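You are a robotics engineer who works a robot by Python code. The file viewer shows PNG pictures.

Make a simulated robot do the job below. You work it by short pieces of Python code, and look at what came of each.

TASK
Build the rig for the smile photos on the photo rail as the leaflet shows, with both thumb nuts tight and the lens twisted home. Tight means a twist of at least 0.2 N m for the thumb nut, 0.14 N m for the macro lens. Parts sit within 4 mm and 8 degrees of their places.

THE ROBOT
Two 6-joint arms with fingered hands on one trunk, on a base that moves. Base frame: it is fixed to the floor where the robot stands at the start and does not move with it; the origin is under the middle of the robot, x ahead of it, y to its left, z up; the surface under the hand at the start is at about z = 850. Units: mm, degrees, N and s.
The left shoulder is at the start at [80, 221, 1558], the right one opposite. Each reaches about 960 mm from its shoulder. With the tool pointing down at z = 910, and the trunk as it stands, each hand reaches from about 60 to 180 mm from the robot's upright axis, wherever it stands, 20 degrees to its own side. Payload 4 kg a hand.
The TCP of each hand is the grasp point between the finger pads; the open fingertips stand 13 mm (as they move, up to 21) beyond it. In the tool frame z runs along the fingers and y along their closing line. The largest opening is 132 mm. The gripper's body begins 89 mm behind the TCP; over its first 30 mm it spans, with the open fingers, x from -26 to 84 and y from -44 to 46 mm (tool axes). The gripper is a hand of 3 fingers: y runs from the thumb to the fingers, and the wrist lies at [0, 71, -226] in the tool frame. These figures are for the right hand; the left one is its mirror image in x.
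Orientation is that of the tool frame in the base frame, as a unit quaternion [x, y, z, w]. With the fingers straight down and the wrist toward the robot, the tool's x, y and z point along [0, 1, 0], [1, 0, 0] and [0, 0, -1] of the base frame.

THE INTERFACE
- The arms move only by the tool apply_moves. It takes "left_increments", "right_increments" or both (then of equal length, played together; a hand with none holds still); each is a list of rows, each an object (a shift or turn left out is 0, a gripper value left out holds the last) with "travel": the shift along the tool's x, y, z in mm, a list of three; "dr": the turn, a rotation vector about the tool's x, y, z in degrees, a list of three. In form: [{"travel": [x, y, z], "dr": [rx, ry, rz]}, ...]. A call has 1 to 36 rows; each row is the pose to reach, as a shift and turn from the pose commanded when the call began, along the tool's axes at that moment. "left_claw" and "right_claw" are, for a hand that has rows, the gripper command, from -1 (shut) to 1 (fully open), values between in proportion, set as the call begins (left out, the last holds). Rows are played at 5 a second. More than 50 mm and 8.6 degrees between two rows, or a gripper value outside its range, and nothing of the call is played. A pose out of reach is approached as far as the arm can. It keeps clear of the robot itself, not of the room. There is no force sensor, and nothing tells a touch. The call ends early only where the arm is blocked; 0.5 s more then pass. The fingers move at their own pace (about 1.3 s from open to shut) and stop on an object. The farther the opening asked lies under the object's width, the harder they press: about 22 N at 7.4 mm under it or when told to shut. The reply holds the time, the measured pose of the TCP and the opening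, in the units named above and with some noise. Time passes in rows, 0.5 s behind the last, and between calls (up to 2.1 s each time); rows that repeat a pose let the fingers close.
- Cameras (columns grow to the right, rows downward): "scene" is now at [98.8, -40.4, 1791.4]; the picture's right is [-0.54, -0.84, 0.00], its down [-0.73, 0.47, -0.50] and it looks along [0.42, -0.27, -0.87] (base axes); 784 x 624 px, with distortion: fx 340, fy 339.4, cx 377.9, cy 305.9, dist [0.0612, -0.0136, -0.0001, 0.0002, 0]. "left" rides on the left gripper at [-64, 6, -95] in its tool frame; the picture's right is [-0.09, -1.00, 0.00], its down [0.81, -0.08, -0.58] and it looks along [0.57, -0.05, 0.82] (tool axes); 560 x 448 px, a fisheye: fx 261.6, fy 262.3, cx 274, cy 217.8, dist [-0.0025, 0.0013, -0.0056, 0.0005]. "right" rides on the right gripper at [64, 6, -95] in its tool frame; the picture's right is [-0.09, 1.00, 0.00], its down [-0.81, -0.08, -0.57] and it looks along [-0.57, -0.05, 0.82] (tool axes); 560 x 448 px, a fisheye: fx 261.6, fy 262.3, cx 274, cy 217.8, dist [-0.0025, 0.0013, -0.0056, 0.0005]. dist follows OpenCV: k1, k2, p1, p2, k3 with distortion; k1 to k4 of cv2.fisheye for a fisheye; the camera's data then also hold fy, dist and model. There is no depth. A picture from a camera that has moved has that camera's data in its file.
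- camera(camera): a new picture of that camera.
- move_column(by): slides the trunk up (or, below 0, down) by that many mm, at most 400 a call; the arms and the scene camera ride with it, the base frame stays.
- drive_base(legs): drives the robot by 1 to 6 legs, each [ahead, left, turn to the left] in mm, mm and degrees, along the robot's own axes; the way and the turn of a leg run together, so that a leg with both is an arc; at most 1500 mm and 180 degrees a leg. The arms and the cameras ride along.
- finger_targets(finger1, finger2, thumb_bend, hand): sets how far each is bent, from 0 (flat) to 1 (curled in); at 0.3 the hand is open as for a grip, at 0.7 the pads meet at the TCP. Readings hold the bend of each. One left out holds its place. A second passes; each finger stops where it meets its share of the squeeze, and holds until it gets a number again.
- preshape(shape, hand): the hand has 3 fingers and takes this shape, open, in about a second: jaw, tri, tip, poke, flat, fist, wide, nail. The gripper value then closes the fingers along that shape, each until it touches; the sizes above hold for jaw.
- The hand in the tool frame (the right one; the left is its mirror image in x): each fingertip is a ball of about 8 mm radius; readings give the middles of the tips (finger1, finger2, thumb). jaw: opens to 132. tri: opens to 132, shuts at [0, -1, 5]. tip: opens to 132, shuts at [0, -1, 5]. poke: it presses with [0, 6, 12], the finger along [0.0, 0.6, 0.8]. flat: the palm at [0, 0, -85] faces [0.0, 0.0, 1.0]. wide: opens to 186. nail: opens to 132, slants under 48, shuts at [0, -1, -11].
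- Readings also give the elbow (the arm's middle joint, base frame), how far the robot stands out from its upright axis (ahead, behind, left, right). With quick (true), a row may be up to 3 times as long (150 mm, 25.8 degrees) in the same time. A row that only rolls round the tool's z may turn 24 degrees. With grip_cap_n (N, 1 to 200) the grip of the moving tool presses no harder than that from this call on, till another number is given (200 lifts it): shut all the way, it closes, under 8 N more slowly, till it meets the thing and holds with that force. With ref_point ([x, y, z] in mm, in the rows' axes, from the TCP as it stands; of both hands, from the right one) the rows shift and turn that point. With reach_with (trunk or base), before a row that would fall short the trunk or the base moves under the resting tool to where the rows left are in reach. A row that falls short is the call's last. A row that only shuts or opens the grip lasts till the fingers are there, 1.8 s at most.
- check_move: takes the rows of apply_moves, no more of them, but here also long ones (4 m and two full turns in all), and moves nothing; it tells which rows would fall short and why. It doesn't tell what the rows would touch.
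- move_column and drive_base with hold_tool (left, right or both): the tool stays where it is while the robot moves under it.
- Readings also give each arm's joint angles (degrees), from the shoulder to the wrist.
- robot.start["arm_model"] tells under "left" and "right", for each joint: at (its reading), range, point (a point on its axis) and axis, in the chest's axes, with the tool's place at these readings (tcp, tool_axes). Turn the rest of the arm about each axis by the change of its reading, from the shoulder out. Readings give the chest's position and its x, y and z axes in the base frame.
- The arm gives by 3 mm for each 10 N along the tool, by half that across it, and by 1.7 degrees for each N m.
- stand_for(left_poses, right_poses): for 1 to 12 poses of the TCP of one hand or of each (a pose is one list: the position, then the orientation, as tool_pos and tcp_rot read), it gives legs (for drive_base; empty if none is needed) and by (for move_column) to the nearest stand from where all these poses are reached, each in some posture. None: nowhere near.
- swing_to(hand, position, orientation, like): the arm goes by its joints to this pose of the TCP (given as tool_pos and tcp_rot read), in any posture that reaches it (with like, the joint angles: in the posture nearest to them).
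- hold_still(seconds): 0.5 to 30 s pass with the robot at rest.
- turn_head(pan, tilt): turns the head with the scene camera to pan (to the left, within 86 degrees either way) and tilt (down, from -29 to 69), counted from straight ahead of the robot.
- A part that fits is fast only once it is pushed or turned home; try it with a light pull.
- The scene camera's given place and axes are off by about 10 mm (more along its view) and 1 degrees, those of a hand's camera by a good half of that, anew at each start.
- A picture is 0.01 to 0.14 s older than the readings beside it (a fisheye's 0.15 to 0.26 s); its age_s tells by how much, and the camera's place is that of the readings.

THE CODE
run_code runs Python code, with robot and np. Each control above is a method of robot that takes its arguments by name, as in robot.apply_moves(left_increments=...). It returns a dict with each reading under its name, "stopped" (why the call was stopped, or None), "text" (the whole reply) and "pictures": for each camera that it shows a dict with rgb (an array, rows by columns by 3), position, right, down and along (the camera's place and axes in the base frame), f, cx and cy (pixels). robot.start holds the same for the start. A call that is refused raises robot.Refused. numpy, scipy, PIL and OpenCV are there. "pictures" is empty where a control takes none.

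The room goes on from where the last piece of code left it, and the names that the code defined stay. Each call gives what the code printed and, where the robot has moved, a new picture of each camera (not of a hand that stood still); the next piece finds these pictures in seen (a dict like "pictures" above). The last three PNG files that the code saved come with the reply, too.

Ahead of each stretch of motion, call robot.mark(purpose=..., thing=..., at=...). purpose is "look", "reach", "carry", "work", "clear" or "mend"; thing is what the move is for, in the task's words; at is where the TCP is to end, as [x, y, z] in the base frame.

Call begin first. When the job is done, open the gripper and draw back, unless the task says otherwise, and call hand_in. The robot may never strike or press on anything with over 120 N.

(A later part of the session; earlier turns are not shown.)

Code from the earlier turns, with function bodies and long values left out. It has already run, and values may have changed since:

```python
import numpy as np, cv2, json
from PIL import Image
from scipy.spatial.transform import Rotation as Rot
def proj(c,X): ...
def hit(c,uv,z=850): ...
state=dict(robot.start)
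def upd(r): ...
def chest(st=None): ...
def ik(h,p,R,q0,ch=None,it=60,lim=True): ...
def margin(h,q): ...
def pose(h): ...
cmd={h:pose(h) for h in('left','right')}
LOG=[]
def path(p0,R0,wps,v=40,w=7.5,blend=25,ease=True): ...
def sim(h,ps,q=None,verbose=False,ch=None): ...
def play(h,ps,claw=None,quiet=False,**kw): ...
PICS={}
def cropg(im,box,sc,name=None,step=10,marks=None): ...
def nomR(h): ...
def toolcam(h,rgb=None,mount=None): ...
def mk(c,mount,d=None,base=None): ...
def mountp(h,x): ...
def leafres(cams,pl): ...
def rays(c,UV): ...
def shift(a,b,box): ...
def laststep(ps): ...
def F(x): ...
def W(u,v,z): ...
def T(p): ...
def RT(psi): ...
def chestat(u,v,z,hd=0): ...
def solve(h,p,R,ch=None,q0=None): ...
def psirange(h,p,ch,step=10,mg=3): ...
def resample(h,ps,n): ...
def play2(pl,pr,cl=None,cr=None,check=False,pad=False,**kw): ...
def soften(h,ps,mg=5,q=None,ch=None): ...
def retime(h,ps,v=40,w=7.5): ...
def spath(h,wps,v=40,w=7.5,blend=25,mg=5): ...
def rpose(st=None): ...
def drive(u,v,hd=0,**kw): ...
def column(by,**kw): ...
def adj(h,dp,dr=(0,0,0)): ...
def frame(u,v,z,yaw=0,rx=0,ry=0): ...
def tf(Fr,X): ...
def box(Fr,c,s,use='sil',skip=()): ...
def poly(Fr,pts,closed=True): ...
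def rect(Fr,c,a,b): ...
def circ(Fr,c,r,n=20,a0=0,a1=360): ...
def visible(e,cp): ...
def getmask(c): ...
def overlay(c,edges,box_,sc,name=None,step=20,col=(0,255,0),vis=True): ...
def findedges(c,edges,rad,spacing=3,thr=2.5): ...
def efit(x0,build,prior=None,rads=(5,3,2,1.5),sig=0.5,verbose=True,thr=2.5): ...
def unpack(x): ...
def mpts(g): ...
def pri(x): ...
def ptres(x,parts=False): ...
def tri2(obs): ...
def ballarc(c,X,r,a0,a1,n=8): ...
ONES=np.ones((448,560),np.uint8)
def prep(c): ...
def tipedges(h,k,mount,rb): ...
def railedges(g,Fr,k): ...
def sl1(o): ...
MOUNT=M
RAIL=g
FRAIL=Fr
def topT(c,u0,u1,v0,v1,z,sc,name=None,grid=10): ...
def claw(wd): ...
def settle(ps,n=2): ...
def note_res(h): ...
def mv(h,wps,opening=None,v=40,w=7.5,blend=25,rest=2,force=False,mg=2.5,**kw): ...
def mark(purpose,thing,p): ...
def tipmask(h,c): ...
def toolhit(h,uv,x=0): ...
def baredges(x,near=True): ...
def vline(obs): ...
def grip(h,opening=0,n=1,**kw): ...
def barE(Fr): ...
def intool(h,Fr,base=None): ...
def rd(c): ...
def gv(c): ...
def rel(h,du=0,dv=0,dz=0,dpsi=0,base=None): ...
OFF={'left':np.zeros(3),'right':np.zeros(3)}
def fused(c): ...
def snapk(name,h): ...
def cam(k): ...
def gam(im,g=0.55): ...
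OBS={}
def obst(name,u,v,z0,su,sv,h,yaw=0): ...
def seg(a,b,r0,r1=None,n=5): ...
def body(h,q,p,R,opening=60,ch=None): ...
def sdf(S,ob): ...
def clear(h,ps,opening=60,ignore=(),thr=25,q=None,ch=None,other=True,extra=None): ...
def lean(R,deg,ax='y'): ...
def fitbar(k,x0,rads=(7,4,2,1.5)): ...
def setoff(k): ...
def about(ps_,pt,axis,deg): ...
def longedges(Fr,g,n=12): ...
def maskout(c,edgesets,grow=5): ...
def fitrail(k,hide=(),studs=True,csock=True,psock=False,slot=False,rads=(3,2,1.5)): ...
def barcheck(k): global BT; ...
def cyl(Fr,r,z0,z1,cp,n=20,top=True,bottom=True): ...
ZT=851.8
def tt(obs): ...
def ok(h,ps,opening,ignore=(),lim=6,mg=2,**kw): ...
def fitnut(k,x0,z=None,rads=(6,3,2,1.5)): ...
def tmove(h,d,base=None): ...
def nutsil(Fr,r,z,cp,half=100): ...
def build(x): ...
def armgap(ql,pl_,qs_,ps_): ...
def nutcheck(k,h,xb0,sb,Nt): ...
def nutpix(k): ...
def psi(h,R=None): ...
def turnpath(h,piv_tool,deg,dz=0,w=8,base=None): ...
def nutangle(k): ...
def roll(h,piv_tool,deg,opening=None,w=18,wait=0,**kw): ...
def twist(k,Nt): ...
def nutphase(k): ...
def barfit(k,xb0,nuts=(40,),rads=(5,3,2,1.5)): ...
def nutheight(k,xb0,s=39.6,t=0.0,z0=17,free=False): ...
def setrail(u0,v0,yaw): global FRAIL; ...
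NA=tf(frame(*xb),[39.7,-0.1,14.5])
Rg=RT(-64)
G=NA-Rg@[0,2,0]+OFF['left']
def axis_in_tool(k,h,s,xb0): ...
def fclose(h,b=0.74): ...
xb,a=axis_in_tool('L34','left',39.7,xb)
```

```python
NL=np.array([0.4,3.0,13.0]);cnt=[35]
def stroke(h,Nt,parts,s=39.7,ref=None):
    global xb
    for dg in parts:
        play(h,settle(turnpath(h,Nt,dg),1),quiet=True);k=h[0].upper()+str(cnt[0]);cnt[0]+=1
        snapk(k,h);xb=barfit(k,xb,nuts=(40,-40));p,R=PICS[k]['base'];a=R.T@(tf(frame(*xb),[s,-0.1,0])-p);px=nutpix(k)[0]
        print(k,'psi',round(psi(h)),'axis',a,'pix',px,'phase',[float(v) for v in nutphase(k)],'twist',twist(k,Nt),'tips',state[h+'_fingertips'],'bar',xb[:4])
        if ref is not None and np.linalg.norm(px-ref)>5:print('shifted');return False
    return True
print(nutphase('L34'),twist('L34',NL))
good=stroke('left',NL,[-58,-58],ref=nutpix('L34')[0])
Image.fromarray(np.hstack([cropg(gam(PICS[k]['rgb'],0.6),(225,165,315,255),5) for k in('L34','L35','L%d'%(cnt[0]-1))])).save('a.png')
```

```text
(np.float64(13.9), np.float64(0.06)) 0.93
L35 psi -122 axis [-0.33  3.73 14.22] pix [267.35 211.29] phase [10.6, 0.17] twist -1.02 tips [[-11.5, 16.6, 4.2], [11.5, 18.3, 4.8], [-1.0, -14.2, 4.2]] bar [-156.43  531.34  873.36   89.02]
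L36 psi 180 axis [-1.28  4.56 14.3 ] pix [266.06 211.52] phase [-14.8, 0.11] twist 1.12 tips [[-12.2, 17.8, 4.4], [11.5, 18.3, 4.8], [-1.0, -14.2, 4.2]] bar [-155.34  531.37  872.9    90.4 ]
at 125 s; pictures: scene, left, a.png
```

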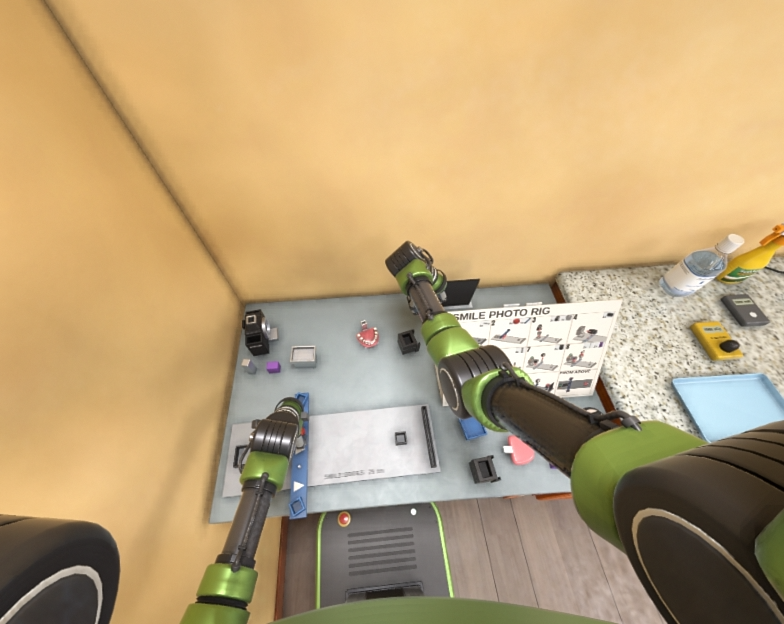

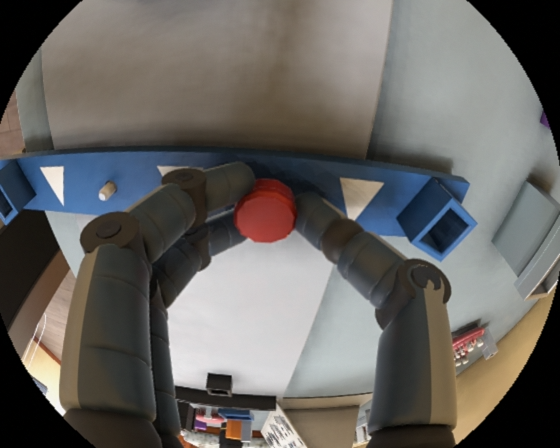

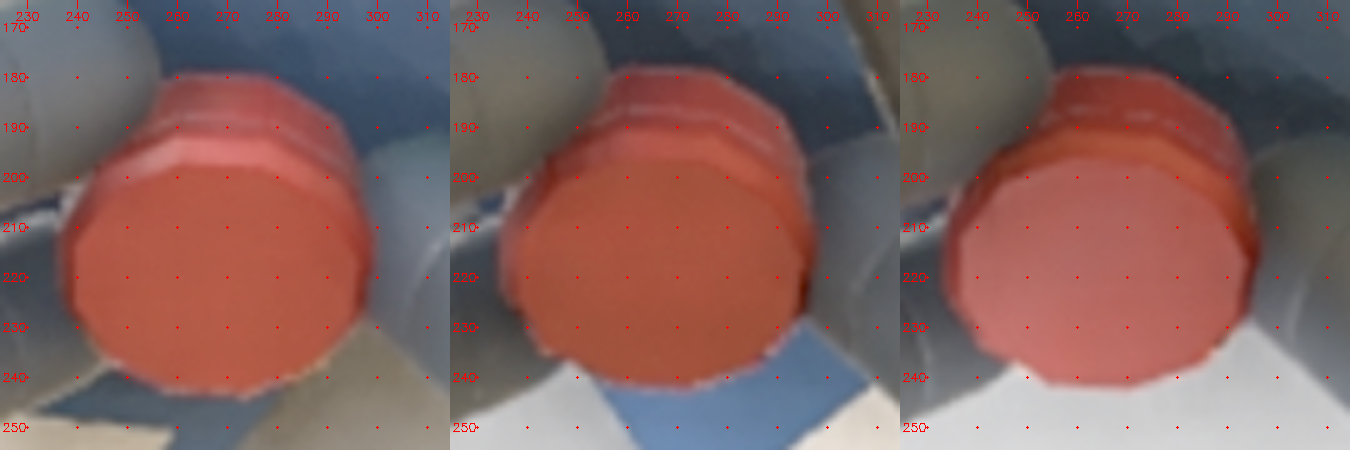

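```python
def nutphase(k,zt=None):
    """twelve-gon phase in the tool frame from the near lower edge and far top edge"""
    c=PICS[k];h=c['h'];tc=toolcam(h,c['rgb'],MOUNT[h]);tc['_g']=c['_g'];tc['mask']=ONES;cen=nutpix(k)[0];sx=1 if h=='right' else -1
    r=rays(tc,cen)[0];o=tc['position']+r*(2.5-tc['position'][2])/r[2];best=None
    def E(y):
        out=[]
        for z,side,hw in((y[3]+10.3,0,50),(y[3],180,70)):
            a=y[2]+30*np.arange(-12,24);base=(0 if sx>0 else 180)+side
            for a0 in a[:12]:
                m=((a0+15-base+180)%360)-180
                t=np.radians([a0,a0+30]);Q=np.stack([y[0]+y[4]*np.cos(t),y[1]+y[4]*np.sin(t),[z,z]],1);out.append((Q[0],Q[1],m,hw))
        return out
    for ph in(0,7.5,15,22.5):
        y0=np.array([o[0],o[1],ph,-2.6,13.0]);sel=[i for i,e in enumerate(E(y0)) if abs(e[2])<e[3]-12]
        bld=lambda y:[(tc,[(e[0],e[1],None,None,'all') for i,e in enumerate(E(y)) if i in sel])]
        y,sd=efit(y0,bld,lambda y:np.r_[(y[3]+2.6)/0.1,(y[4]-13)/0.5],rads=(3,2,1.5),sig=0.3,verbose=False)
        Ed=bld(y)[0][1];m=findedges(tc,Ed,1.5,spacing=1.5);A=np.array([e[0] for e in Ed]);Bb=np.array([e[1] for e in Ed]);i=m[:,0].astype(int)
        sc_=np.mean(np.abs(((proj(tc,A[i]+m[:,1:2]*(Bb[i]-A[i]))-m[:,2:4])*m[:,4:6]).sum(1)))
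        if best is None or sc_<best[0]:best=(sc_,y[2]%30,sd[2])
    return round(float(best[1]),1),round(float(best[0]),2)
for k in('L24','L25','L26','L27','L28','L29','L32','L33','L34','L35','L36'):
    x0=[-147,537.5,873.7,90,0,0] if int(k[1:])<30 else [-155.3,531,873.5,90.5,0,0]
    hh,x=nutheight(k,x0,z0=17.5);print(k,'psi',round(psi('left',PICS[k]['cmd'][1])),'h',hh,'bar yaw',x[3].round(2),'phase',nutphase(k))
for k in('L34','L35','L36'):fitrail(k,[box(frame(*xb),[0,0,-4],[292,38,8],'all')],studs=False,rads=(7,4,2,1.5))
```

```text
L24 psi -64 h 20.91 bar yaw 90.04 phase (15.7, 0.25)
L25 psi -64 h 19.14 bar yaw 90.05 phase (13.7, 0.23)
L26 psi 180 h 17.57 bar yaw 90.01 phase (9.4, 0.19)
L27 psi -64 h 18.78 bar yaw 90.16 phase (9.6, 0.28)
L28 psi 180 h 16.95 bar yaw 90.17 phase (12.5, 0.13)
L29 psi -64 h 17.67 bar yaw 90.69 phase (5.1, 0.17)
L32 psi -64 h 17.24 bar yaw 91.03 phase (10.7, 0.1)
L33 psi -64 h 17.38 bar yaw 91.16 phase (13.2, 0.2)
L34 psi -64 h 17.4 bar yaw 91.17 phase (11.6, 0.17)
L35 psi -122 h 17.69 bar yaw 89.01 phase (15.3, 0.16)
L36 psi 180 h 17.84 bar yaw 91.34 phase (14.5, 0.11)
n,med px [(208, 0.07)]
rail [-71.91 531.77 865.54   1.16  -0.27   0.03  17.5    2.2  -82.9 ] [0.12 0.15 0.14 0.04 0.07 0.05 1.5  0.5  1.  ]
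n,med px [(119, 0.1)]
rail [-68.81 522.68 872.16  -0.78   0.17   0.44  17.5    2.2  -82.9 ] [0.3  0.49 0.67 0.14 0.18 0.16 1.5  0.5  1.  ]
n,med px [(118, 0.12)]
rail [-72.22 532.4  865.23   1.2    0.01  -0.07  17.5    2.2  -82.9 ] [3.   0.23 0.33 0.06 0.2  0.13 1.5  0.5  1.  ]
at 125 s; pictures: none, as the robot has not moved
```

```python
xb=nutheight('L36',[-155.3,531,873.5,91.2,0,0])[1]
grip('left',38)
roll('left',NL,100)
xb,a=axis_in_tool('L37','left',39.7,xb)
e=a[:2]-[0.3,2.8]
mv('left',[tmove('left',[e[0],e[1],a[2]-15.2])],rest=0)
grip('left',0,n=4,grip_cap_n=22)
xb,a=axis_in_tool('L38','left',39.7,xb);print(nutpix('L38')[0],nutphase('L38'),twist('L38',NL),nutheight('L38',xb)[0]);cnt[0]=39
```

```text
left t 126.3 pos [595.3 -38.3 886.9] d_cmd [ 0.89  0.05 -2.42] rot_err [-0.12 -0.23  0.31] w 37.5 stopped None q [ -10.2  -26.8    0.   102.8  -10.6  -36.7 -164.1]
   T [-154.58  576.15  886.9 ] tips [[-12.2, 24.0, 3.8], [12.3, 24.8, 3.9], [0.1, -22.0, 1.6]]
left t 128.2 pos [590.7 -33.1 885.7] d_cmd [-0.8   1.64 -3.62] rot_err [-0.01 -0.11  0.21] w 39.5 stopped None q [ -20.9  -13.3    0.    93.2  -34.4 -100.6  -59.6]
L37 bar [-153.16  530.09  872.51   94.29    0.2     0.23] nut axis in tool [-1.01  1.66 13.43]
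left t 128.7 pos [590.9 -33.1 889.2] d_cmd [ 0.52  0.32 -1.89] rot_err [0.  0.  0.1] w 39.5 stopped None q [ -20.8  -13.3    0.    93.7  -34.4 -101.   -60.1]
   T [-158.1   570.32  889.2 ] tips [[-11.1, 26.6, 5.2], [11.7, 26.9, 5.5], [0.2, -28.9, 4.2]] margin 13.8
left t 131.6 pos [591.5 -33.4 888.1] d_cmd [ 1.12  0.02 -2.99] rot_err [-0.22  0.13 -0.02] w 18.6 stopped None q [ -20.7  -13.4    0.    93.7  -34.3 -100.7  -60.1]
   T [-158.01  570.98  888.1 ] tips [[-11.7, 15.9, 5.5], [12.2, 14.7, 5.5], [-0.4, -15.7, 2.8]]
L38 bar [-155.28  531.17  873.53   91.13    0.22   -0.04] nut axis in tool [-0.15  2.33 14.73]
[270.59 211.03] (23.0, 0.2) 1.14 17.36
at 132 s; pictures: scene, left
```

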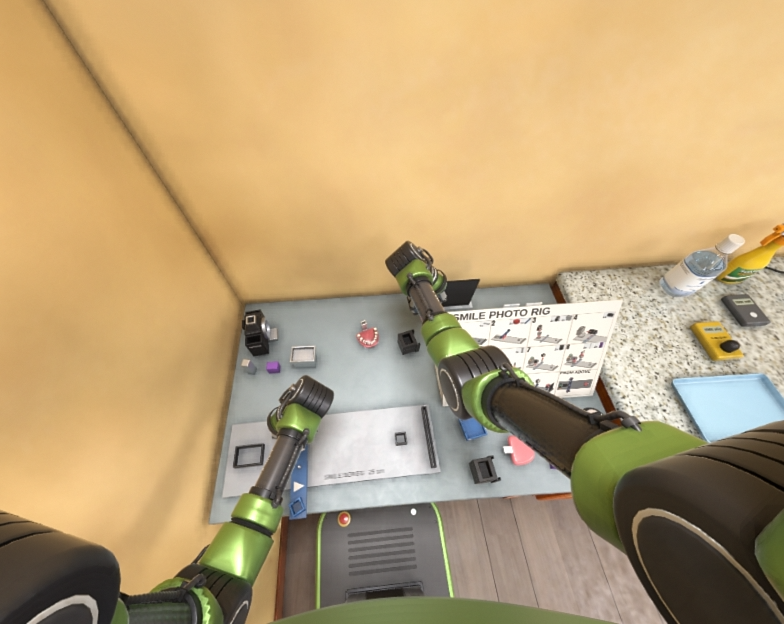

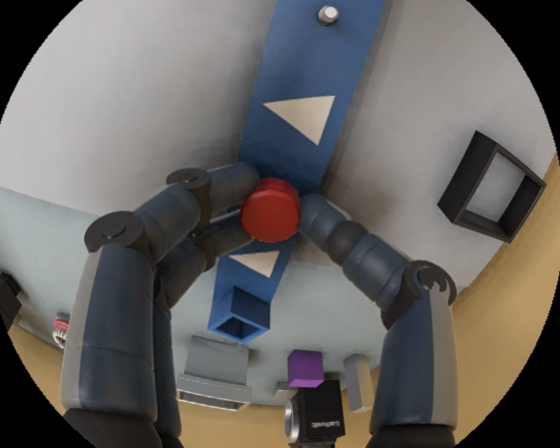

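```python
def stroke(h,Nt,parts,s=39.7,ref=None,dz=0):
    global xb
    for dg in parts:
        play(h,settle(turnpath(h,Nt,dg,dz*abs(dg)/360),2),quiet=True);k=h[0].upper()+str(cnt[0]);cnt[0]+=1
        snapk(k,h);hh,xb=nutheight(k,xb,s=s,z0=17.5);p,R=PICS[k]['base'];a=R.T@(tf(frame(*xb),[s,-0.1,0])-p);px=nutpix(k)[0]
        print(k,'psi',round(psi(h)),'axis',a,'pix',px,'phase',nutphase(k),'h',hh,'twist',twist(k,Nt),'tips',state[h+'_fingertips'],'bar',xb[:4],'d',pose(h)[0]-cmd[h][0])
        if ref is not None and np.linalg.norm(px-ref)>5:print('shifted');return False
    return True
NL=np.array([0.1,2.4,13])
stroke('left',NL,[-45])
Image.fromarray(np.hstack([cropg(gam(PICS[k]['rgb'],0.6),(225,165,315,255),5) for k in('L38','L39')])).save('a.png')
```

```text
L39 psi -125 axis [-0.36  2.33 14.98] pix [270.98 210.54] phase (21.9, 0.21) h 17.15 twist 0.22 tips [[-11.7, 15.9, 5.5], [12.2, 14.7, 5.5], [0.2, -14.8, 2.5]] bar [-155.42  530.53  873.63   90.34] d [ 0.21 -1.1  -2.39]
at 133 s; pictures: scene, left, a.png
```

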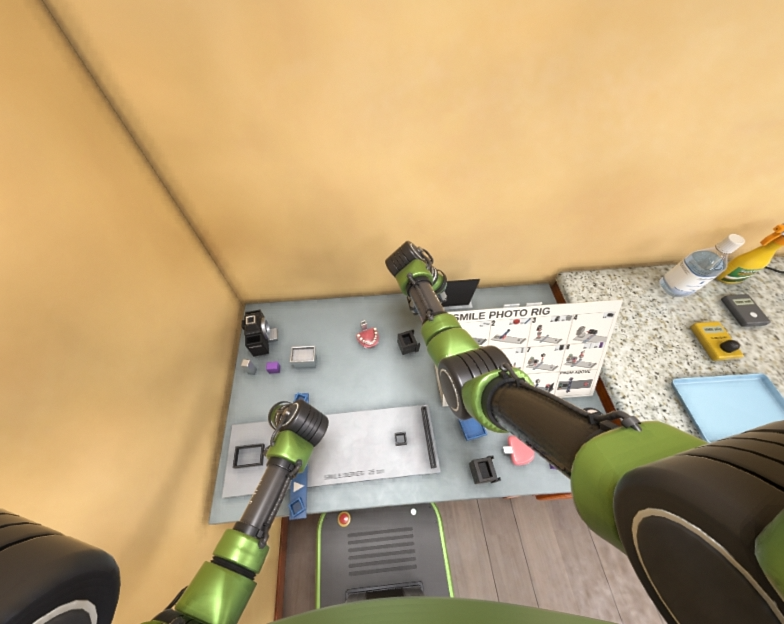

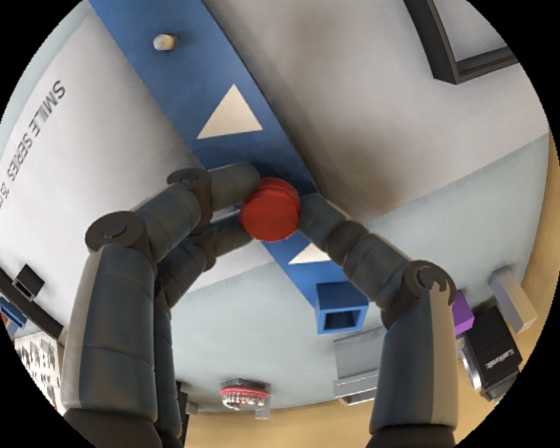

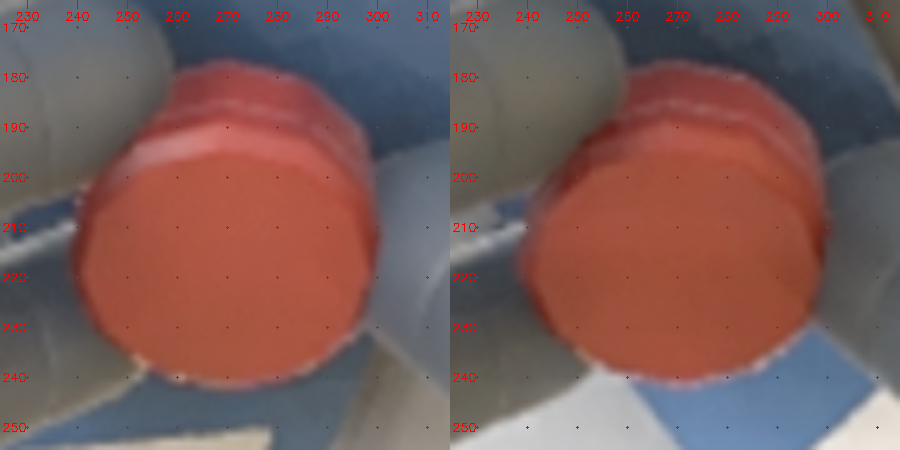

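```python
for k in('L38','L39'):
    c=PICS[k];print(k,Rot.from_matrix(rd(c)[1]@c['cmd'][1].T).as_rotvec(degrees=True),Rot.from_matrix(gv(c)[1]@c['cmd'][1].T).as_rotvec(degrees=True))
    fitrail(k,[box(frame(*xb),[0,0,-4],[292,38,8],'all')],studs=False,rads=(5,3,2,1.5))
stroke('left',NL,[-45]);k='L40';c=PICS[k];print(k,Rot.from_matrix(rd(c)[1]@c['cmd'][1].T).as_rotvec(degrees=True),Rot.from_matrix(gv(c)[1]@c['cmd'][1].T).as_rotvec(degrees=True))
fitrail(k,[box(frame(*xb),[0,0,-4],[292,38,8],'all')],studs=False,rads=(5,3,2,1.5));
```

```text
L38 [-0.22  0.13 -0.02] [-0.26  0.05  0.02]
n,med px [(142, 0.08)]
rail [-72.51 531.71 865.32   0.99   0.18   0.02  17.5    2.2  -82.9 ] [0.17 0.35 0.4  0.1  0.11 0.11 1.5  0.5  1.  ]
L39 [-0.31  0.16  0.11] [-0.27  0.18  0.26]
n,med px [(186, 0.09)]
rail [-72.57 530.19 865.2    0.14  -0.13  -0.06  17.5    2.2  -82.9 ] [0.14 0.13 0.1  0.06 0.09 0.08 1.5  0.5  1.  ]
L40 psi -170 axis [-0.78  2.27 14.6 ] pix [271.44 210.7 ] phase (22.5, 0.19) h 17.61 twist 0.4 tips [[-11.5, 15.1, 5.7], [12.2, 14.7, 5.5], [-0.1, -16.6, 3.4]] bar [-155.47  531.01  874.44   90.65] d [ 0.39 -0.63 -1.99]
L40 [0.17 0.15 0.26] [0.   0.28 0.46]
n,med px [(151, 0.12)]
rail [-72.19 531.07 865.47   0.49  -0.     0.33  17.5    2.2  -82.9 ] [3.   0.21 0.14 0.03 0.2  0.06 1.5  0.5  1.  ]
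at 135 s; pictures: scene, left
```

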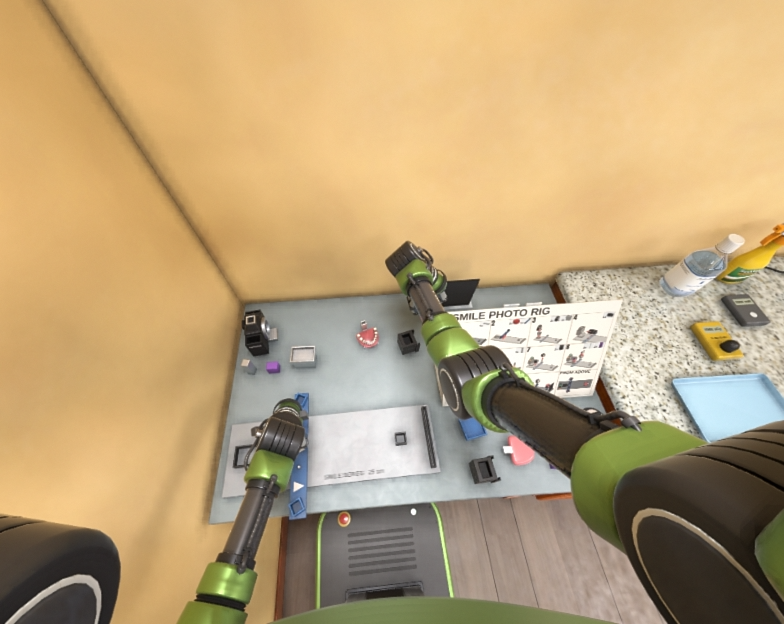

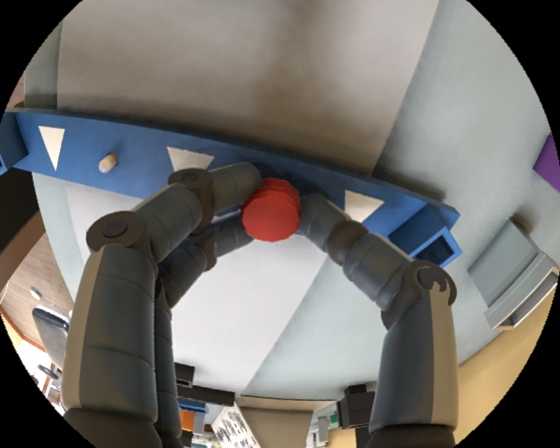

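```python
def roll(h,piv_tool,deg,opening=None,w=18,wait=0,rest=2,dz=0,**kw):
    ps=turnpath(h,piv_tool,deg,0,w);R0_=cmd[h][1]
    ang=np.degrees(np.unwrap([0]+[Rot.from_matrix(R@R0_.T).as_rotvec()[2] for p,R in ps]))[1:];ang=np.r_[[0]*wait,ang,[ang[-1]]*rest]
    rows=[{'travel':[0,0,0],'dr':[0,0,round(float(-a),3)]} for a in ang]
    a={h+'_increments':rows,'ref_point':[float(v) for v in piv_tool]}
    if opening is not None:a[h+'_claw']=claw(opening) if opening>0 else -1.
    r=upd(robot.apply_moves(**a,**kw));LOG.append(r['text'])
    p,R=cmd[h];piv=p+R@np.array(piv_tool);Rn=R@Rot.from_euler('z',-ang[-1],degrees=True).as_matrix();cmd[h]=(piv-Rn@np.array(piv_tool),Rn)
    if r['stopped']:print('STOPPED',r['text'][:300]);cmd[h]=pose(h)
    return r
roll('left',NL,106,opening=38,wait=4)
xb,a=axis_in_tool('L41','left',39.7,xb);print(nutheight('L41',xb)[0],nutheight('L32',xb)[0],nutphase('L41'),state['left_fingertips']);cnt[0]=42
```

```text
L41 bar [-154.89  532.27  872.84   91.18    0.17    0.14] nut axis in tool [ 0.41  3.24 16.01]
16.85 17.24 (8.1, 0.17) [[-12.4, 27.9, 5.6], [11.5, 26.7, 5.1], [0.8, -27.8, 3.8]]
at 140 s; pictures: scene, left
```

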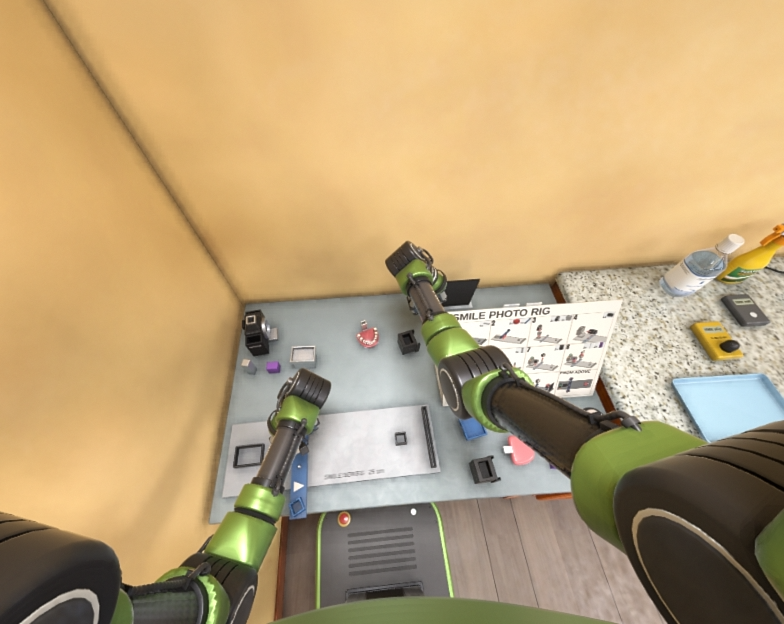

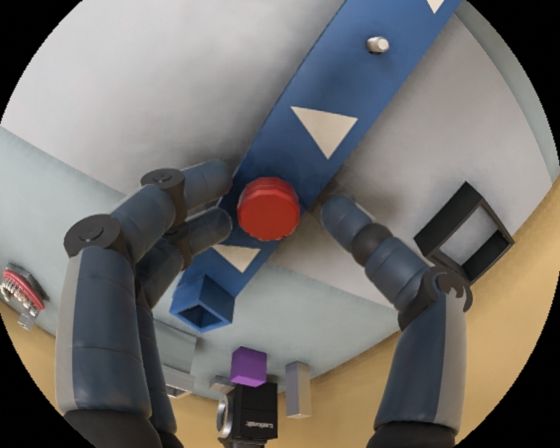

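```python
def three(h):
    t=np.array(state[h+'_fingertips']);return abs(t[0,1]-t[1,1])<2.6 and t[:2,1].max()<19.5
def cycle(h,s,Nt,ang,nmax,first_open=True,zt=15.3,parts=None):
    global xb
    for i in range(nmax):
        if i>0 or not first_open:
            roll(h,Nt,ang,opening=38,wait=4)
        k=h[0].upper()+str(cnt[0]);cnt[0]+=1
        snapk(k,h);hh,xb=nutheight(k,xb,s=s,z0=17);p,R=PICS[k]['base'];a=R.T@(tf(frame(*xb),[s,-0.1,0])-p);e=a-[Nt[0],Nt[1],zt];print(k,'open: h',hh,'err',e)
        if abs(e[0])>3.5 or abs(e[1])>3.5:print('far off');return 'off'
        e[np.abs(e)<0.5]=0
        play(h,[tmove(h,e)]*5,-1,quiet=True)
        k=h[0].upper()+str(cnt[0]);cnt[0]+=1;snapk(k,h);ph0=nutphase(k)[0];px0=nutpix(k)[0];print(k,'shut: tips',state[h+'_fingertips'],'pix',px0,'phase',ph0)
        if not three(h):print('uneven grip');return 'uneven'
        for dg in(parts or [-ang]):
            if not stroke(h,Nt,[dg],s=s,ref=px0):return 'shifted'
            ph=nutphase(h[0].upper()+str(cnt[0]-1))[0];dph=(ph-ph0+15)%30-15
            if abs(dph)>4:print('slip',dph);return 'slip'
    return 'free'
NL=np.array([0.1,2.6,13]);print(cycle('left',39.7,NL,105,2))
```

```text
L42 open: h 16.73 err [0.31 0.64 0.72]
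L43 shut: tips [[-12.5, 17.9, 5.3], [11.9, 15.5, 5.3], [-0.5, -16.0, 2.6]] pix [270.09 209.19] phase 9.0
L44 psi -169 axis [-0.54  2.64 13.98] pix [270.64 211.18] phase (2.0, 0.16) h 17.3 twist 0.99 tips [[-12.0, 16.3, 4.4], [11.9, 15.5, 4.9], [-0.5, -16.0, 2.6]] bar [-154.49  530.95  873.44   91.06] d [-0.31  0.49 -3.57]
slip -7.0
slip
at 146 s; pictures: scene, left
```

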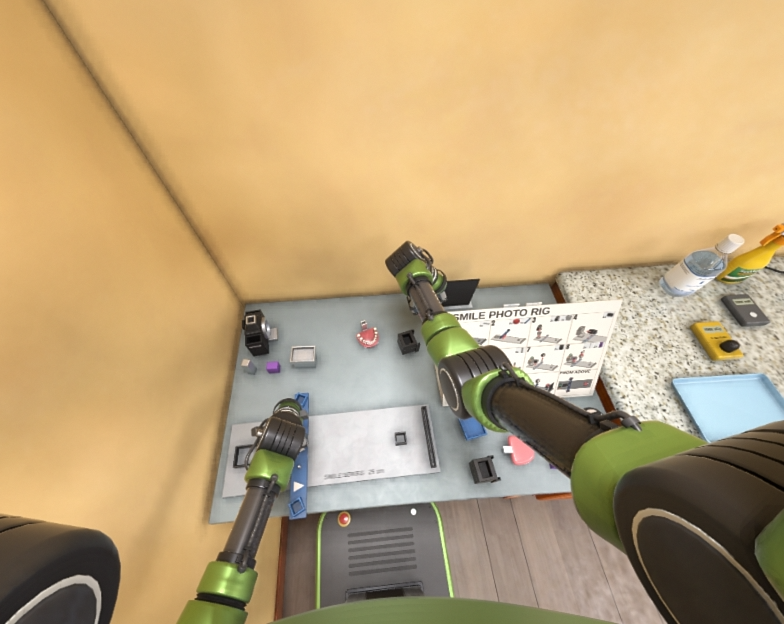

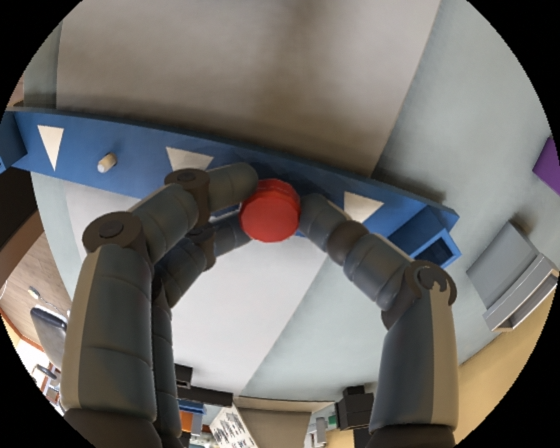

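```python
print(sim('left',turnpath('left',NL,-14))[0])
stroke('left',NL,[-14]);k='L%d'%(cnt[0]-1);c=PICS[k];print(Rot.from_matrix(rd(c)[1]@c['cmd'][1].T).as_rotvec(degrees=True))
Image.fromarray(np.hstack([cropg(gam(PICS[k]['rgb'],0.6),(225,165,315,255),5) for k in('L43','L44','L45')])).save('a.png')
```

```text
[1. 0.]
L45 psi 177 axis [-0.65  2.6  13.86] pix [270.77 211.33] phase (1.8, 0.17) h 17.33 twist 0.62 tips [[-12.0, 16.3, 4.4], [11.9, 15.5, 4.9], [-0.5, -16.0, 2.6]] bar [-155.32  530.52  873.52   90.62] d [-0.68  0.91 -3.07]
[ 0.03  0.16 -0.06]
at 147 s; pictures: scene, left, a.png
```

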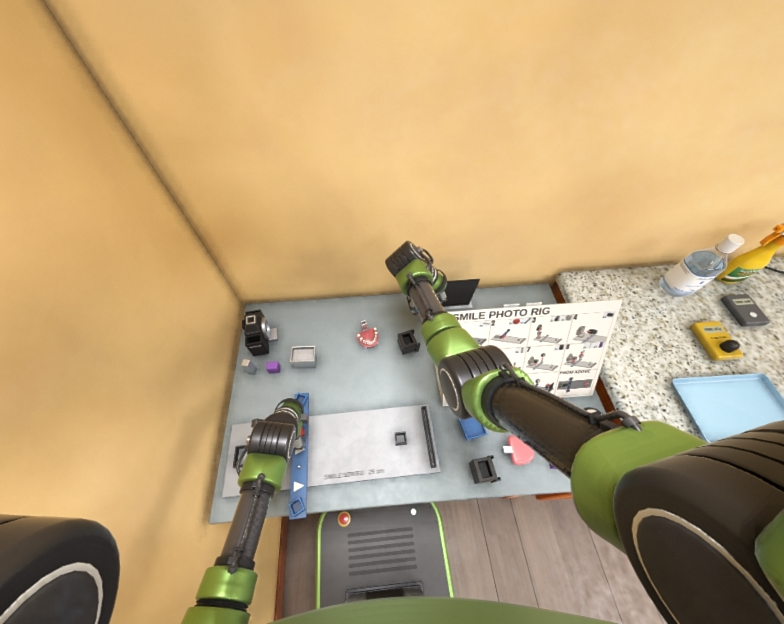

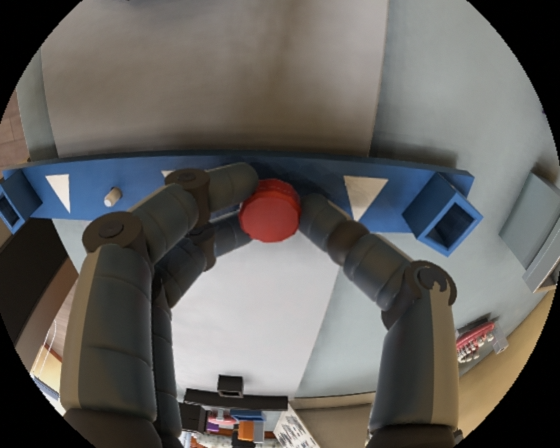

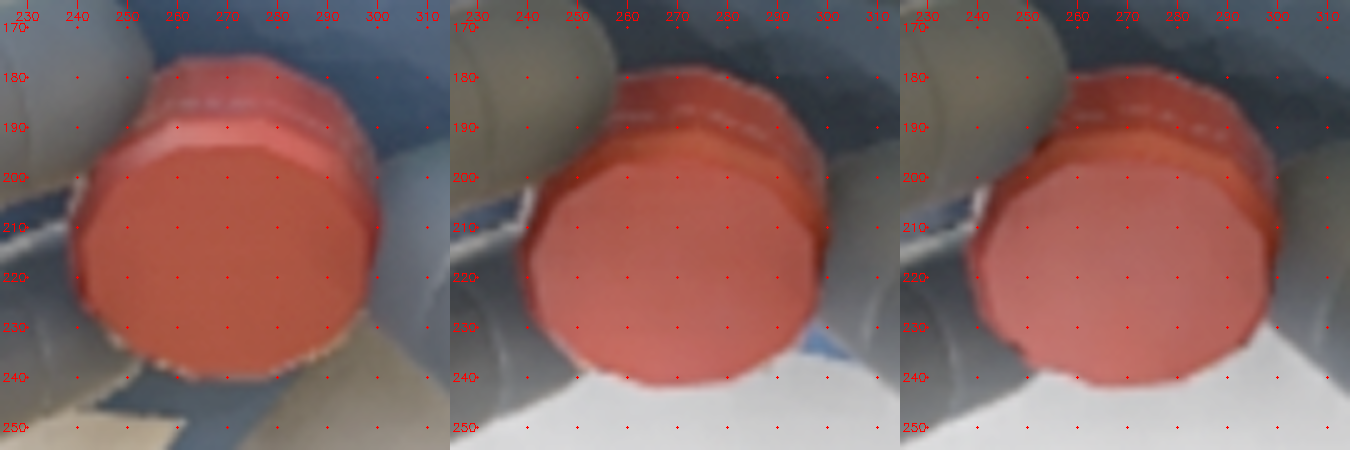

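```python
def cycle(h,s,Nt,ang,nmax,first=None,zt=15.3,parts=None,thr=9):
    global xb
    for i in range(nmax):
        back=ang if (i>0 or first is None) else first
        if back:roll(h,Nt,back,opening=38,wait=4)
        k=h[0].upper()+str(cnt[0]);cnt[0]+=1
        snapk(k,h);hh,xb=nutheight(k,xb,s=s,z0=17);p,R=PICS[k]['base'];a=R.T@(tf(frame(*xb),[s,-0.1,0])-p);e=a-[Nt[0],Nt[1],zt];print(k,'open: h',hh,'err',e)
        if abs(e[0])>3.5 or abs(e[1])>3.5:print('far off');return 'off'
        e[np.abs(e)<0.5]=0
        play(h,[tmove(h,e)]*5,-1,quiet=True)
        k=h[0].upper()+str(cnt[0]);cnt[0]+=1;snapk(k,h);ph0=nutphase(k)[0];px0=nutpix(k)[0];print(k,'shut: tips',state[h+'_fingertips'],'pix',px0,'phase',ph0)
        if not three(h):print('uneven grip');return 'uneven'
        for dg in(parts or [-ang]):
            if not stroke(h,Nt,[dg],s=s,ref=px0):return 'shifted'
            ph=nutphase(h[0].upper()+str(cnt[0]-1))[0];dph=(ph-ph0+15)%30-15
            if abs(dph)>thr:print('slip',dph);return 'slip'
    return 'free'
print(cycle('left',39.7,NL,105,3,first=117))
```

```text
L46 open: h 16.41 err [0.79 0.97 0.4 ]
L47 shut: tips [[-11.4, 15.3, 4.6], [12.1, 17.2, 3.4], [-0.2, -15.8, 3.5]] pix [269.37 213.27] phase 0.8
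L48 psi -171 axis [-0.3   3.41 14.03] pix [268.84 211.35] phase (2.8, 0.16) h 17.02 twist 0.62 tips [[-12.3, 16.2, 5.1], [12.1, 17.2, 3.4], [-0.2, -15.8, 3.5]] bar [-155.02  531.41  873.76   90.87] d [-0.08  0.77 -2.57]
L49 open: h 16.05 err [-0.68 -0.93  1.58]
L50 shut: tips [[-12.3, 19.4, 5.3], [12.6, 16.3, 5.7], [0.1, -18.1, 3.8]] pix [271.55 210.71] phase 18.0
uneven grip
uneven
at 162 s; pictures: scene, left
```

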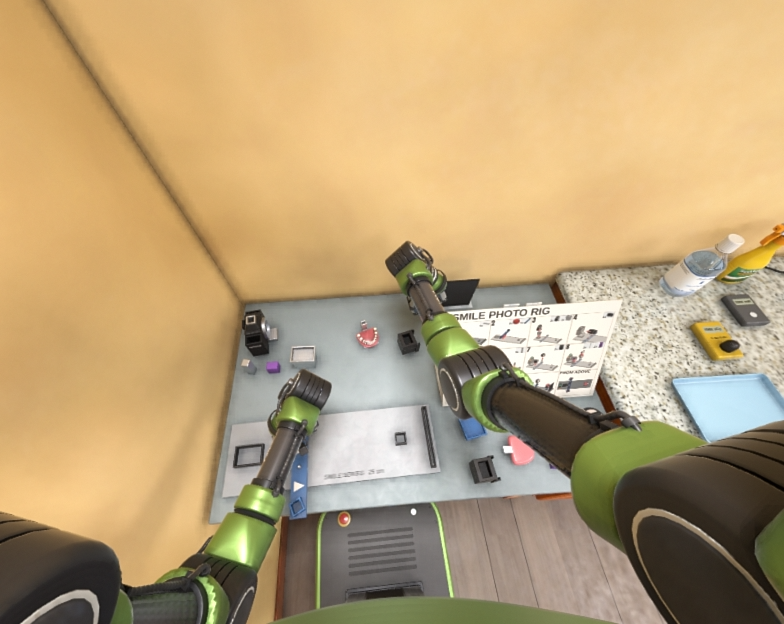

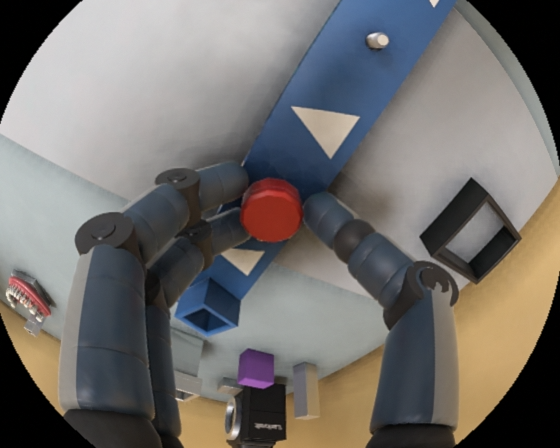

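```python
def closed(h):
    t=np.array(state[h+'_fingertips']);return abs(t[0,1]-t[1,1])<2.6 and t[:2,1].mean()-t[2,1]<33.5
def cycle(h,s,Nt,ang,nmax,first=None,zt=15.3,parts=None,thr=9,skip=False):
    global xb
    for i in range(nmax):
        if not(skip and i==0):
            back=ang if (i>0 or first is None) else first
            if back:roll(h,Nt,back,opening=36,wait=3,w=20)
            k=h[0].upper()+str(cnt[0]);cnt[0]+=1
            snapk(k,h);hh,xb=nutheight(k,xb,s=s,z0=16.5);p,R=PICS[k]['base'];a=R.T@(tf(frame(*xb),[s,-0.1,0])-p);e=a-[Nt[0],Nt[1],zt];print(k,'open: h',hh,'err',e)
            if abs(e[0])>3.5 or abs(e[1])>3.5:print('far off');return 'off'
            e[np.abs(e)<0.6]=0;e*=0.7
            play(h,[tmove(h,e)]*6,-1,quiet=True)
        for j in range(2):
            if not closed(h):play(h,[cmd[h]]*2,-1,quiet=True)
        k=h[0].upper()+str(cnt[0]);cnt[0]+=1;snapk(k,h);ph0=nutphase(k)[0];px0=nutpix(k)[0];print(k,'shut: tips',state[h+'_fingertips'],'pix',px0,'phase',ph0)
        if not closed(h):print('uneven grip');return 'uneven'
        for dg in(parts or [-ang]):
            if not stroke(h,Nt,[dg],s=s,ref=px0):return 'shifted'
            ph=nutphase(h[0].upper()+str(cnt[0]-1))[0];dph=(ph-ph0+15)%30-15
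            if abs(dph)>thr:print('slip',dph);return 'slip'
    return 'free'
print(cycle('left',39.7,NL,105,2,skip=True))
```

```text
L51 shut: tips [[-12.2, 17.5, 4.0], [12.8, 15.2, 4.6], [0.1, -15.3, 3.1]] pix [269.83 212.12] phase 15.6
L52 psi -171 axis [ 0.39  2.91 13.04] pix [270.08 211.21] phase (12.0, 0.19) h 15.05 twist 0.66 tips [[-11.3, 16.7, 3.7], [11.9, 15.7, 5.2], [0.1, -15.3, 3.1]] bar [-154.19  530.9   874.48   90.73] d [ 0.28  0.11 -0.7 ]
L53 open: h 16.64 err [-0.75  1.95 -0.84]
L54 shut: tips [[-11.8, 17.6, 4.3], [11.2, 16.1, 4.3], [-0.2, -16.2, 3.1]] pix [270.67 212.31] phase 26.7
L55 psi -171 axis [-0.9   2.34 12.74] pix [271.39 211.34] phase (17.0, 0.14) h 16.56 twist 1.31 tips [[-12.0, 16.5, 4.5], [11.9, 15.5, 4.2], [-0.2, -16.2, 3.1]] bar [-155.51  531.    873.86   91.3 ] d [ 0.78  3.02 -2.88]
slip -9.7
slip
at 175 s; pictures: scene, left
```

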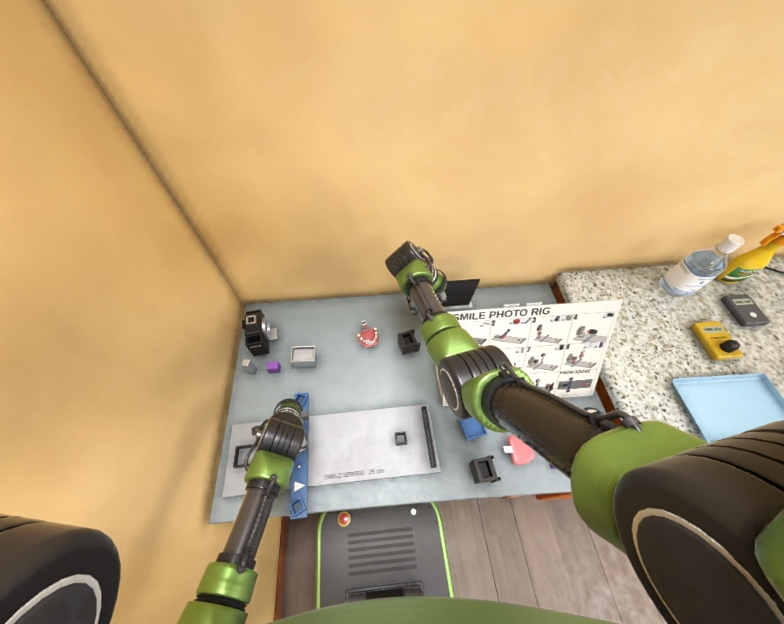

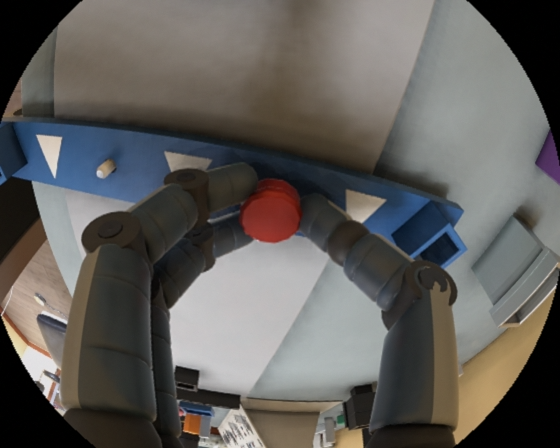

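```python
print(sim('left',turnpath('left',NL,-11))[0])
stroke('left',NL,[-11],dz=20);k='L%d'%(cnt[0]-1);c=PICS[k];print(Rot.from_matrix(rd(c)[1]@c['cmd'][1].T).as_rotvec(degrees=True))
Image.fromarray(np.hstack([cropg(gam(PICS[k]['rgb'],0.6),(225,165,315,255),5) for k in('L54','L55','L56')])).save('a.png')
```

```text
[3.8 0. ]
L56 psi 178 axis [-0.92  2.35 12.97] pix [271.42 211.05] phase (19.0, 0.12) h 16.63 twist 1.22 tips [[-12.0, 16.5, 4.5], [11.9, 15.5, 4.2], [-0.2, -16.2, 3.1]] bar [-156.29  531.21  874.14   91.29] d [ 0.69  3.11 -3.2 ]
[ 0.07 -0.09  0.08]
at 176 s; pictures: scene, left, a.png
```

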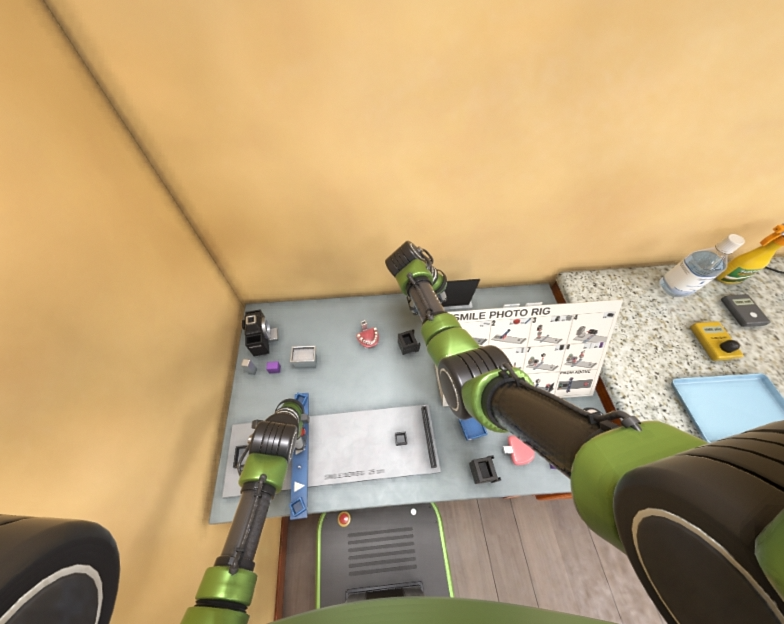

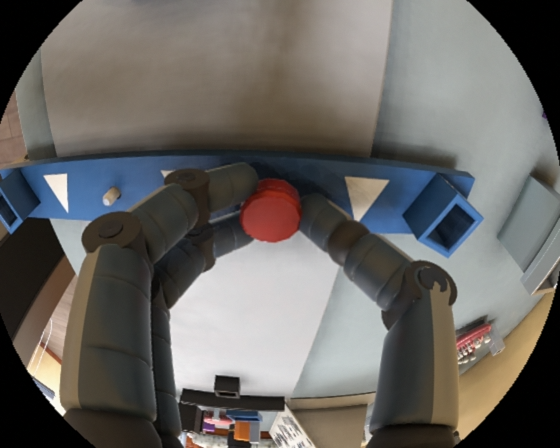

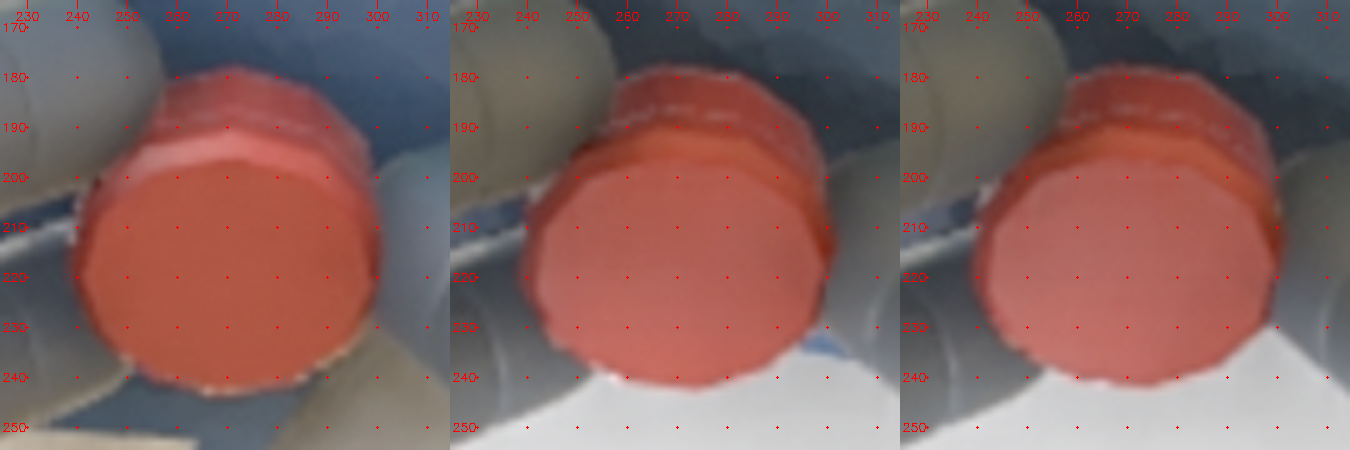

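```python
FBAR=frame(-155.2,531.1,873.6,91.1);SF=tf(FBAR,[39.7,0,15]);SN=tf(FBAR,[-40.2,0,15]);print(T(SF),T(SN))
strokes=[]
for S_ in(SF,SN):
    st=[(S_,RT(a)) for a in np.arange(228,-108,-8.)];(m,e),qs=sim('right',st,np.array([-62,0,0,82,-20,-47,-150.]));print(m,e,[round(margin('right',q)) for q in qs][::3]);strokes.append((qs,st))
RB=np.vstack([np.vstack(body('right',q,*p,30)) for qs,st in strokes for q,p in zip(qs[::2],st[::2])])
res=[]
for u in(-290,-250,-200,-150):
  for v in(300,380,700,800,880,930):
    for z in(1050,1120,1180,1240,1300):
      for ps_ in(-150,-110):
        Pp=(W(u,v,z),RT(ps_));q,e=ik('left',*Pp,np.array([0,15,0,80,-30,-80,-120.]),it=40)
        if e>0.5 or margin('left',q)<5:continue
        A=np.vstack(body('left',q,*Pp,60));wl=min(sdf(A,OBS['wallL']).min(),sdf(A,OBS['wallB']).min())
        if wl<20:continue
        g_=(np.linalg.norm(RB[:,None,:3]-A[None,:,:3],axis=2)-RB[:,None,3]-A[None,:,3]).min()
        res.append((round(g_),u,v,z,ps_,round(wl),round(margin('left',q))))
print(sorted(res,reverse=True)[:14])
```

```text
[-155.96  570.79  888.6 ] [-154.43  490.91  888.6 ]
0.0 1180.5 [11, 44, 41, 36, 25, 18, 14, 11, 10, 0, 0, 0, 0, 0]
5.4 0.0 [25, 33, 31, 28, 17, 10, 6, 6, 8, 14, 24, 37, 48, 39]
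[(43, -250, 930, 1300, -150, 23, 12), (41, -250, 930, 1240, -110, 42, 14), (33, -200, 930, 1300, -150, 23, 15), (28, -200, 930, 1240, -110, 42, 11), (28, -250, 930, 1300, -110, 42, 8), (27, -200, 930, 1300, -110, 42, 6), (26, -250, 930, 1240, -150, 23, 14), (24, -250, 930, 1180, -110, 42, 20), (22, -250, 880, 1300, -150, 52, 10), (19, -150, 930, 1300, -150, 23, 18), (17, -150, 930, 1240, -110, 42, 9), (15, -250, 930, 1120, -110, 42, 27), (14, -250, 930, 1050, -110, 42, 36), (11, -200, 930, 1180, -110, 42, 17)]
at 176 s; pictures: none, as the robot has not moved
```

```python
cp,cR=chest()
for dz in(0,-6,-12,-18):
    ch=(cp+[0,0,dz],cR);o=[]
    for S_ in(SF,SN):
        st=[(S_+[0,0,1],RT(a)) for a in np.arange(228,-108,-6.)];(m,e),qs=sim('right',st,np.array([-62,0,0,82,-20,-47,-150.]),ch=ch);qs=np.array(qs);o.append((float(m),float(e),qs[:,3].min().round(1),qs[:,5].min().round(1),qs[0,6].round(),qs[-1,6].round()))
    print(dz,o)
```

```text
0 [(0.0, 1177.8, np.float64(2.0), np.float64(-115.0), np.float64(-161.0), np.float64(-172.0)), (5.1, 0.0, np.float64(42.4), np.float64(-109.9), np.float64(-147.0), np.float64(161.0))]
-6 [(10.6, 0.0, np.float64(15.9), np.float64(-100.7), np.float64(-161.0), np.float64(147.0)), (3.5, 0.0, np.float64(44.7), np.float64(-111.5), np.float64(-147.0), np.float64(161.0))]
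-12 [(10.3, 0.0, np.float64(24.5), np.float64(-103.5), np.float64(-162.0), np.float64(148.0)), (2.0, 0.0, np.float64(46.9), np.float64(-113.0), np.float64(-148.0), np.float64(162.0))]
-18 [(8.9, 0.0, np.float64(29.2), np.float64(-106.1), np.float64(-162.0), np.float64(148.0)), (0.5, 0.0, np.float64(49.0), np.float64(-114.5), np.float64(-148.0), np.float64(162.0))]
at 176 s; pictures: none, as the robot has not moved
```

```python
c=cam('L53');x=barfit('L41',xb);c=cam('L41');sn=hit(c,(381.3,44.6),x[2]+9.5);print('near stud on bar',frame(*x)[1].T@(sn-frame(*x)[0]))
obst('nutF',-156,571,874,26,26,18)
PL=(W(-245,922,1100),RT(-112))
wpL=[rel('left',0,0,30)+(20,),(W(-175,680,990),RT(-150)),PL]
pl=path(*cmd['left'],wpL);a=ok('left',pl,40,ignore=('nutF','bar','rail'))
if a:
    mark('clear','thumb nut (far stud)',PL[0]);grip('left',40,n=1);mv('left',wpL,opening=70);snapk('L57','left')
    column(-5)
    wp=[(W(150,830,965),RT(106)),(W(60,680,960),RT(150)),(W(-100,510,925),RT(215)),(SN+[0,0,18]-RT(226)@[0,0.4,0],RT(226),20)]
    ps=settle(path(*cmd['right'],wp))
    if ok('right',ps,26,lim=5):
        mark('carry','thumb nut (near stud)',SN);play('right',ps)
        xb,a=axis_in_tool('R13','right',-40.2,xb);print(nutpix('R13')[0],nutpix('R12')[0],state['right_fingertips'])
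        overlay(cam('R13'),barE(frame(*xb)),(100,0,560,400),2.5,'a.png',40)
```

```text
near stud on bar [-39.75  -0.75   9.41]
left rows 15 margin 2.6 err 0.0 near {('bsockF', 'fin'): (16, 0)} qend [  -1.   33.    0.   69.  -37.  -86. -114.]
left t 178.3 pos [590.7 -37.  887.7] d_cmd [-1.71  1.91 -2.3 ] rot_err [ 0.07 -0.09  0.18] w 40.9 stopped None q [ -10.   -27.3    0.   103.4   -8.3  -36.4 -167.6]
   T [-154.34  571.38  887.7 ] tips [[-11.6, 27.9, 5.1], [11.8, 28.3, 4.5], [0.6, -28.9, 4.0]]
NOT MOVED: margin 2.1 err 0.0 [[-9.0, -27.0, 0.0, 108.0, -7.0, -41.0, -170.0]]
left t 179.2 pos [591.3 -37.5 887.2] d_cmd [-1.11  1.41  2.2 ] rot_err [ 0.07 -0.09  0.08] w 40.0 stopped None q [  -9.9  -27.2    0.   103.8   -8.1  -37.1 -167.9]
right t 179.2 pos [ 757.4 -477.3  965.9] d_cmd [-1.19  0.25 -0.7 ] rot_err [-0.11  0.01  0.07] w 17.8 stopped None q [-11.6  29.7   0.   53.1 -39.7 -88.4 -80.6]
chest [216.7, -109.7, 1581.1] [-832.0, 8.0]
right rows 23 margin 26.0 err 0.0 near {('other', 'arm'): (-57, 18), ('other', 'hand'): (-20, 17), ('other', 'fin'): (-19, 17), ('bar', 'fin'): (20, 22)} qend [ -70.    1.    0.   83.  -21.  -48. -146.]
at 179 s; pictures: scene, right, left
```

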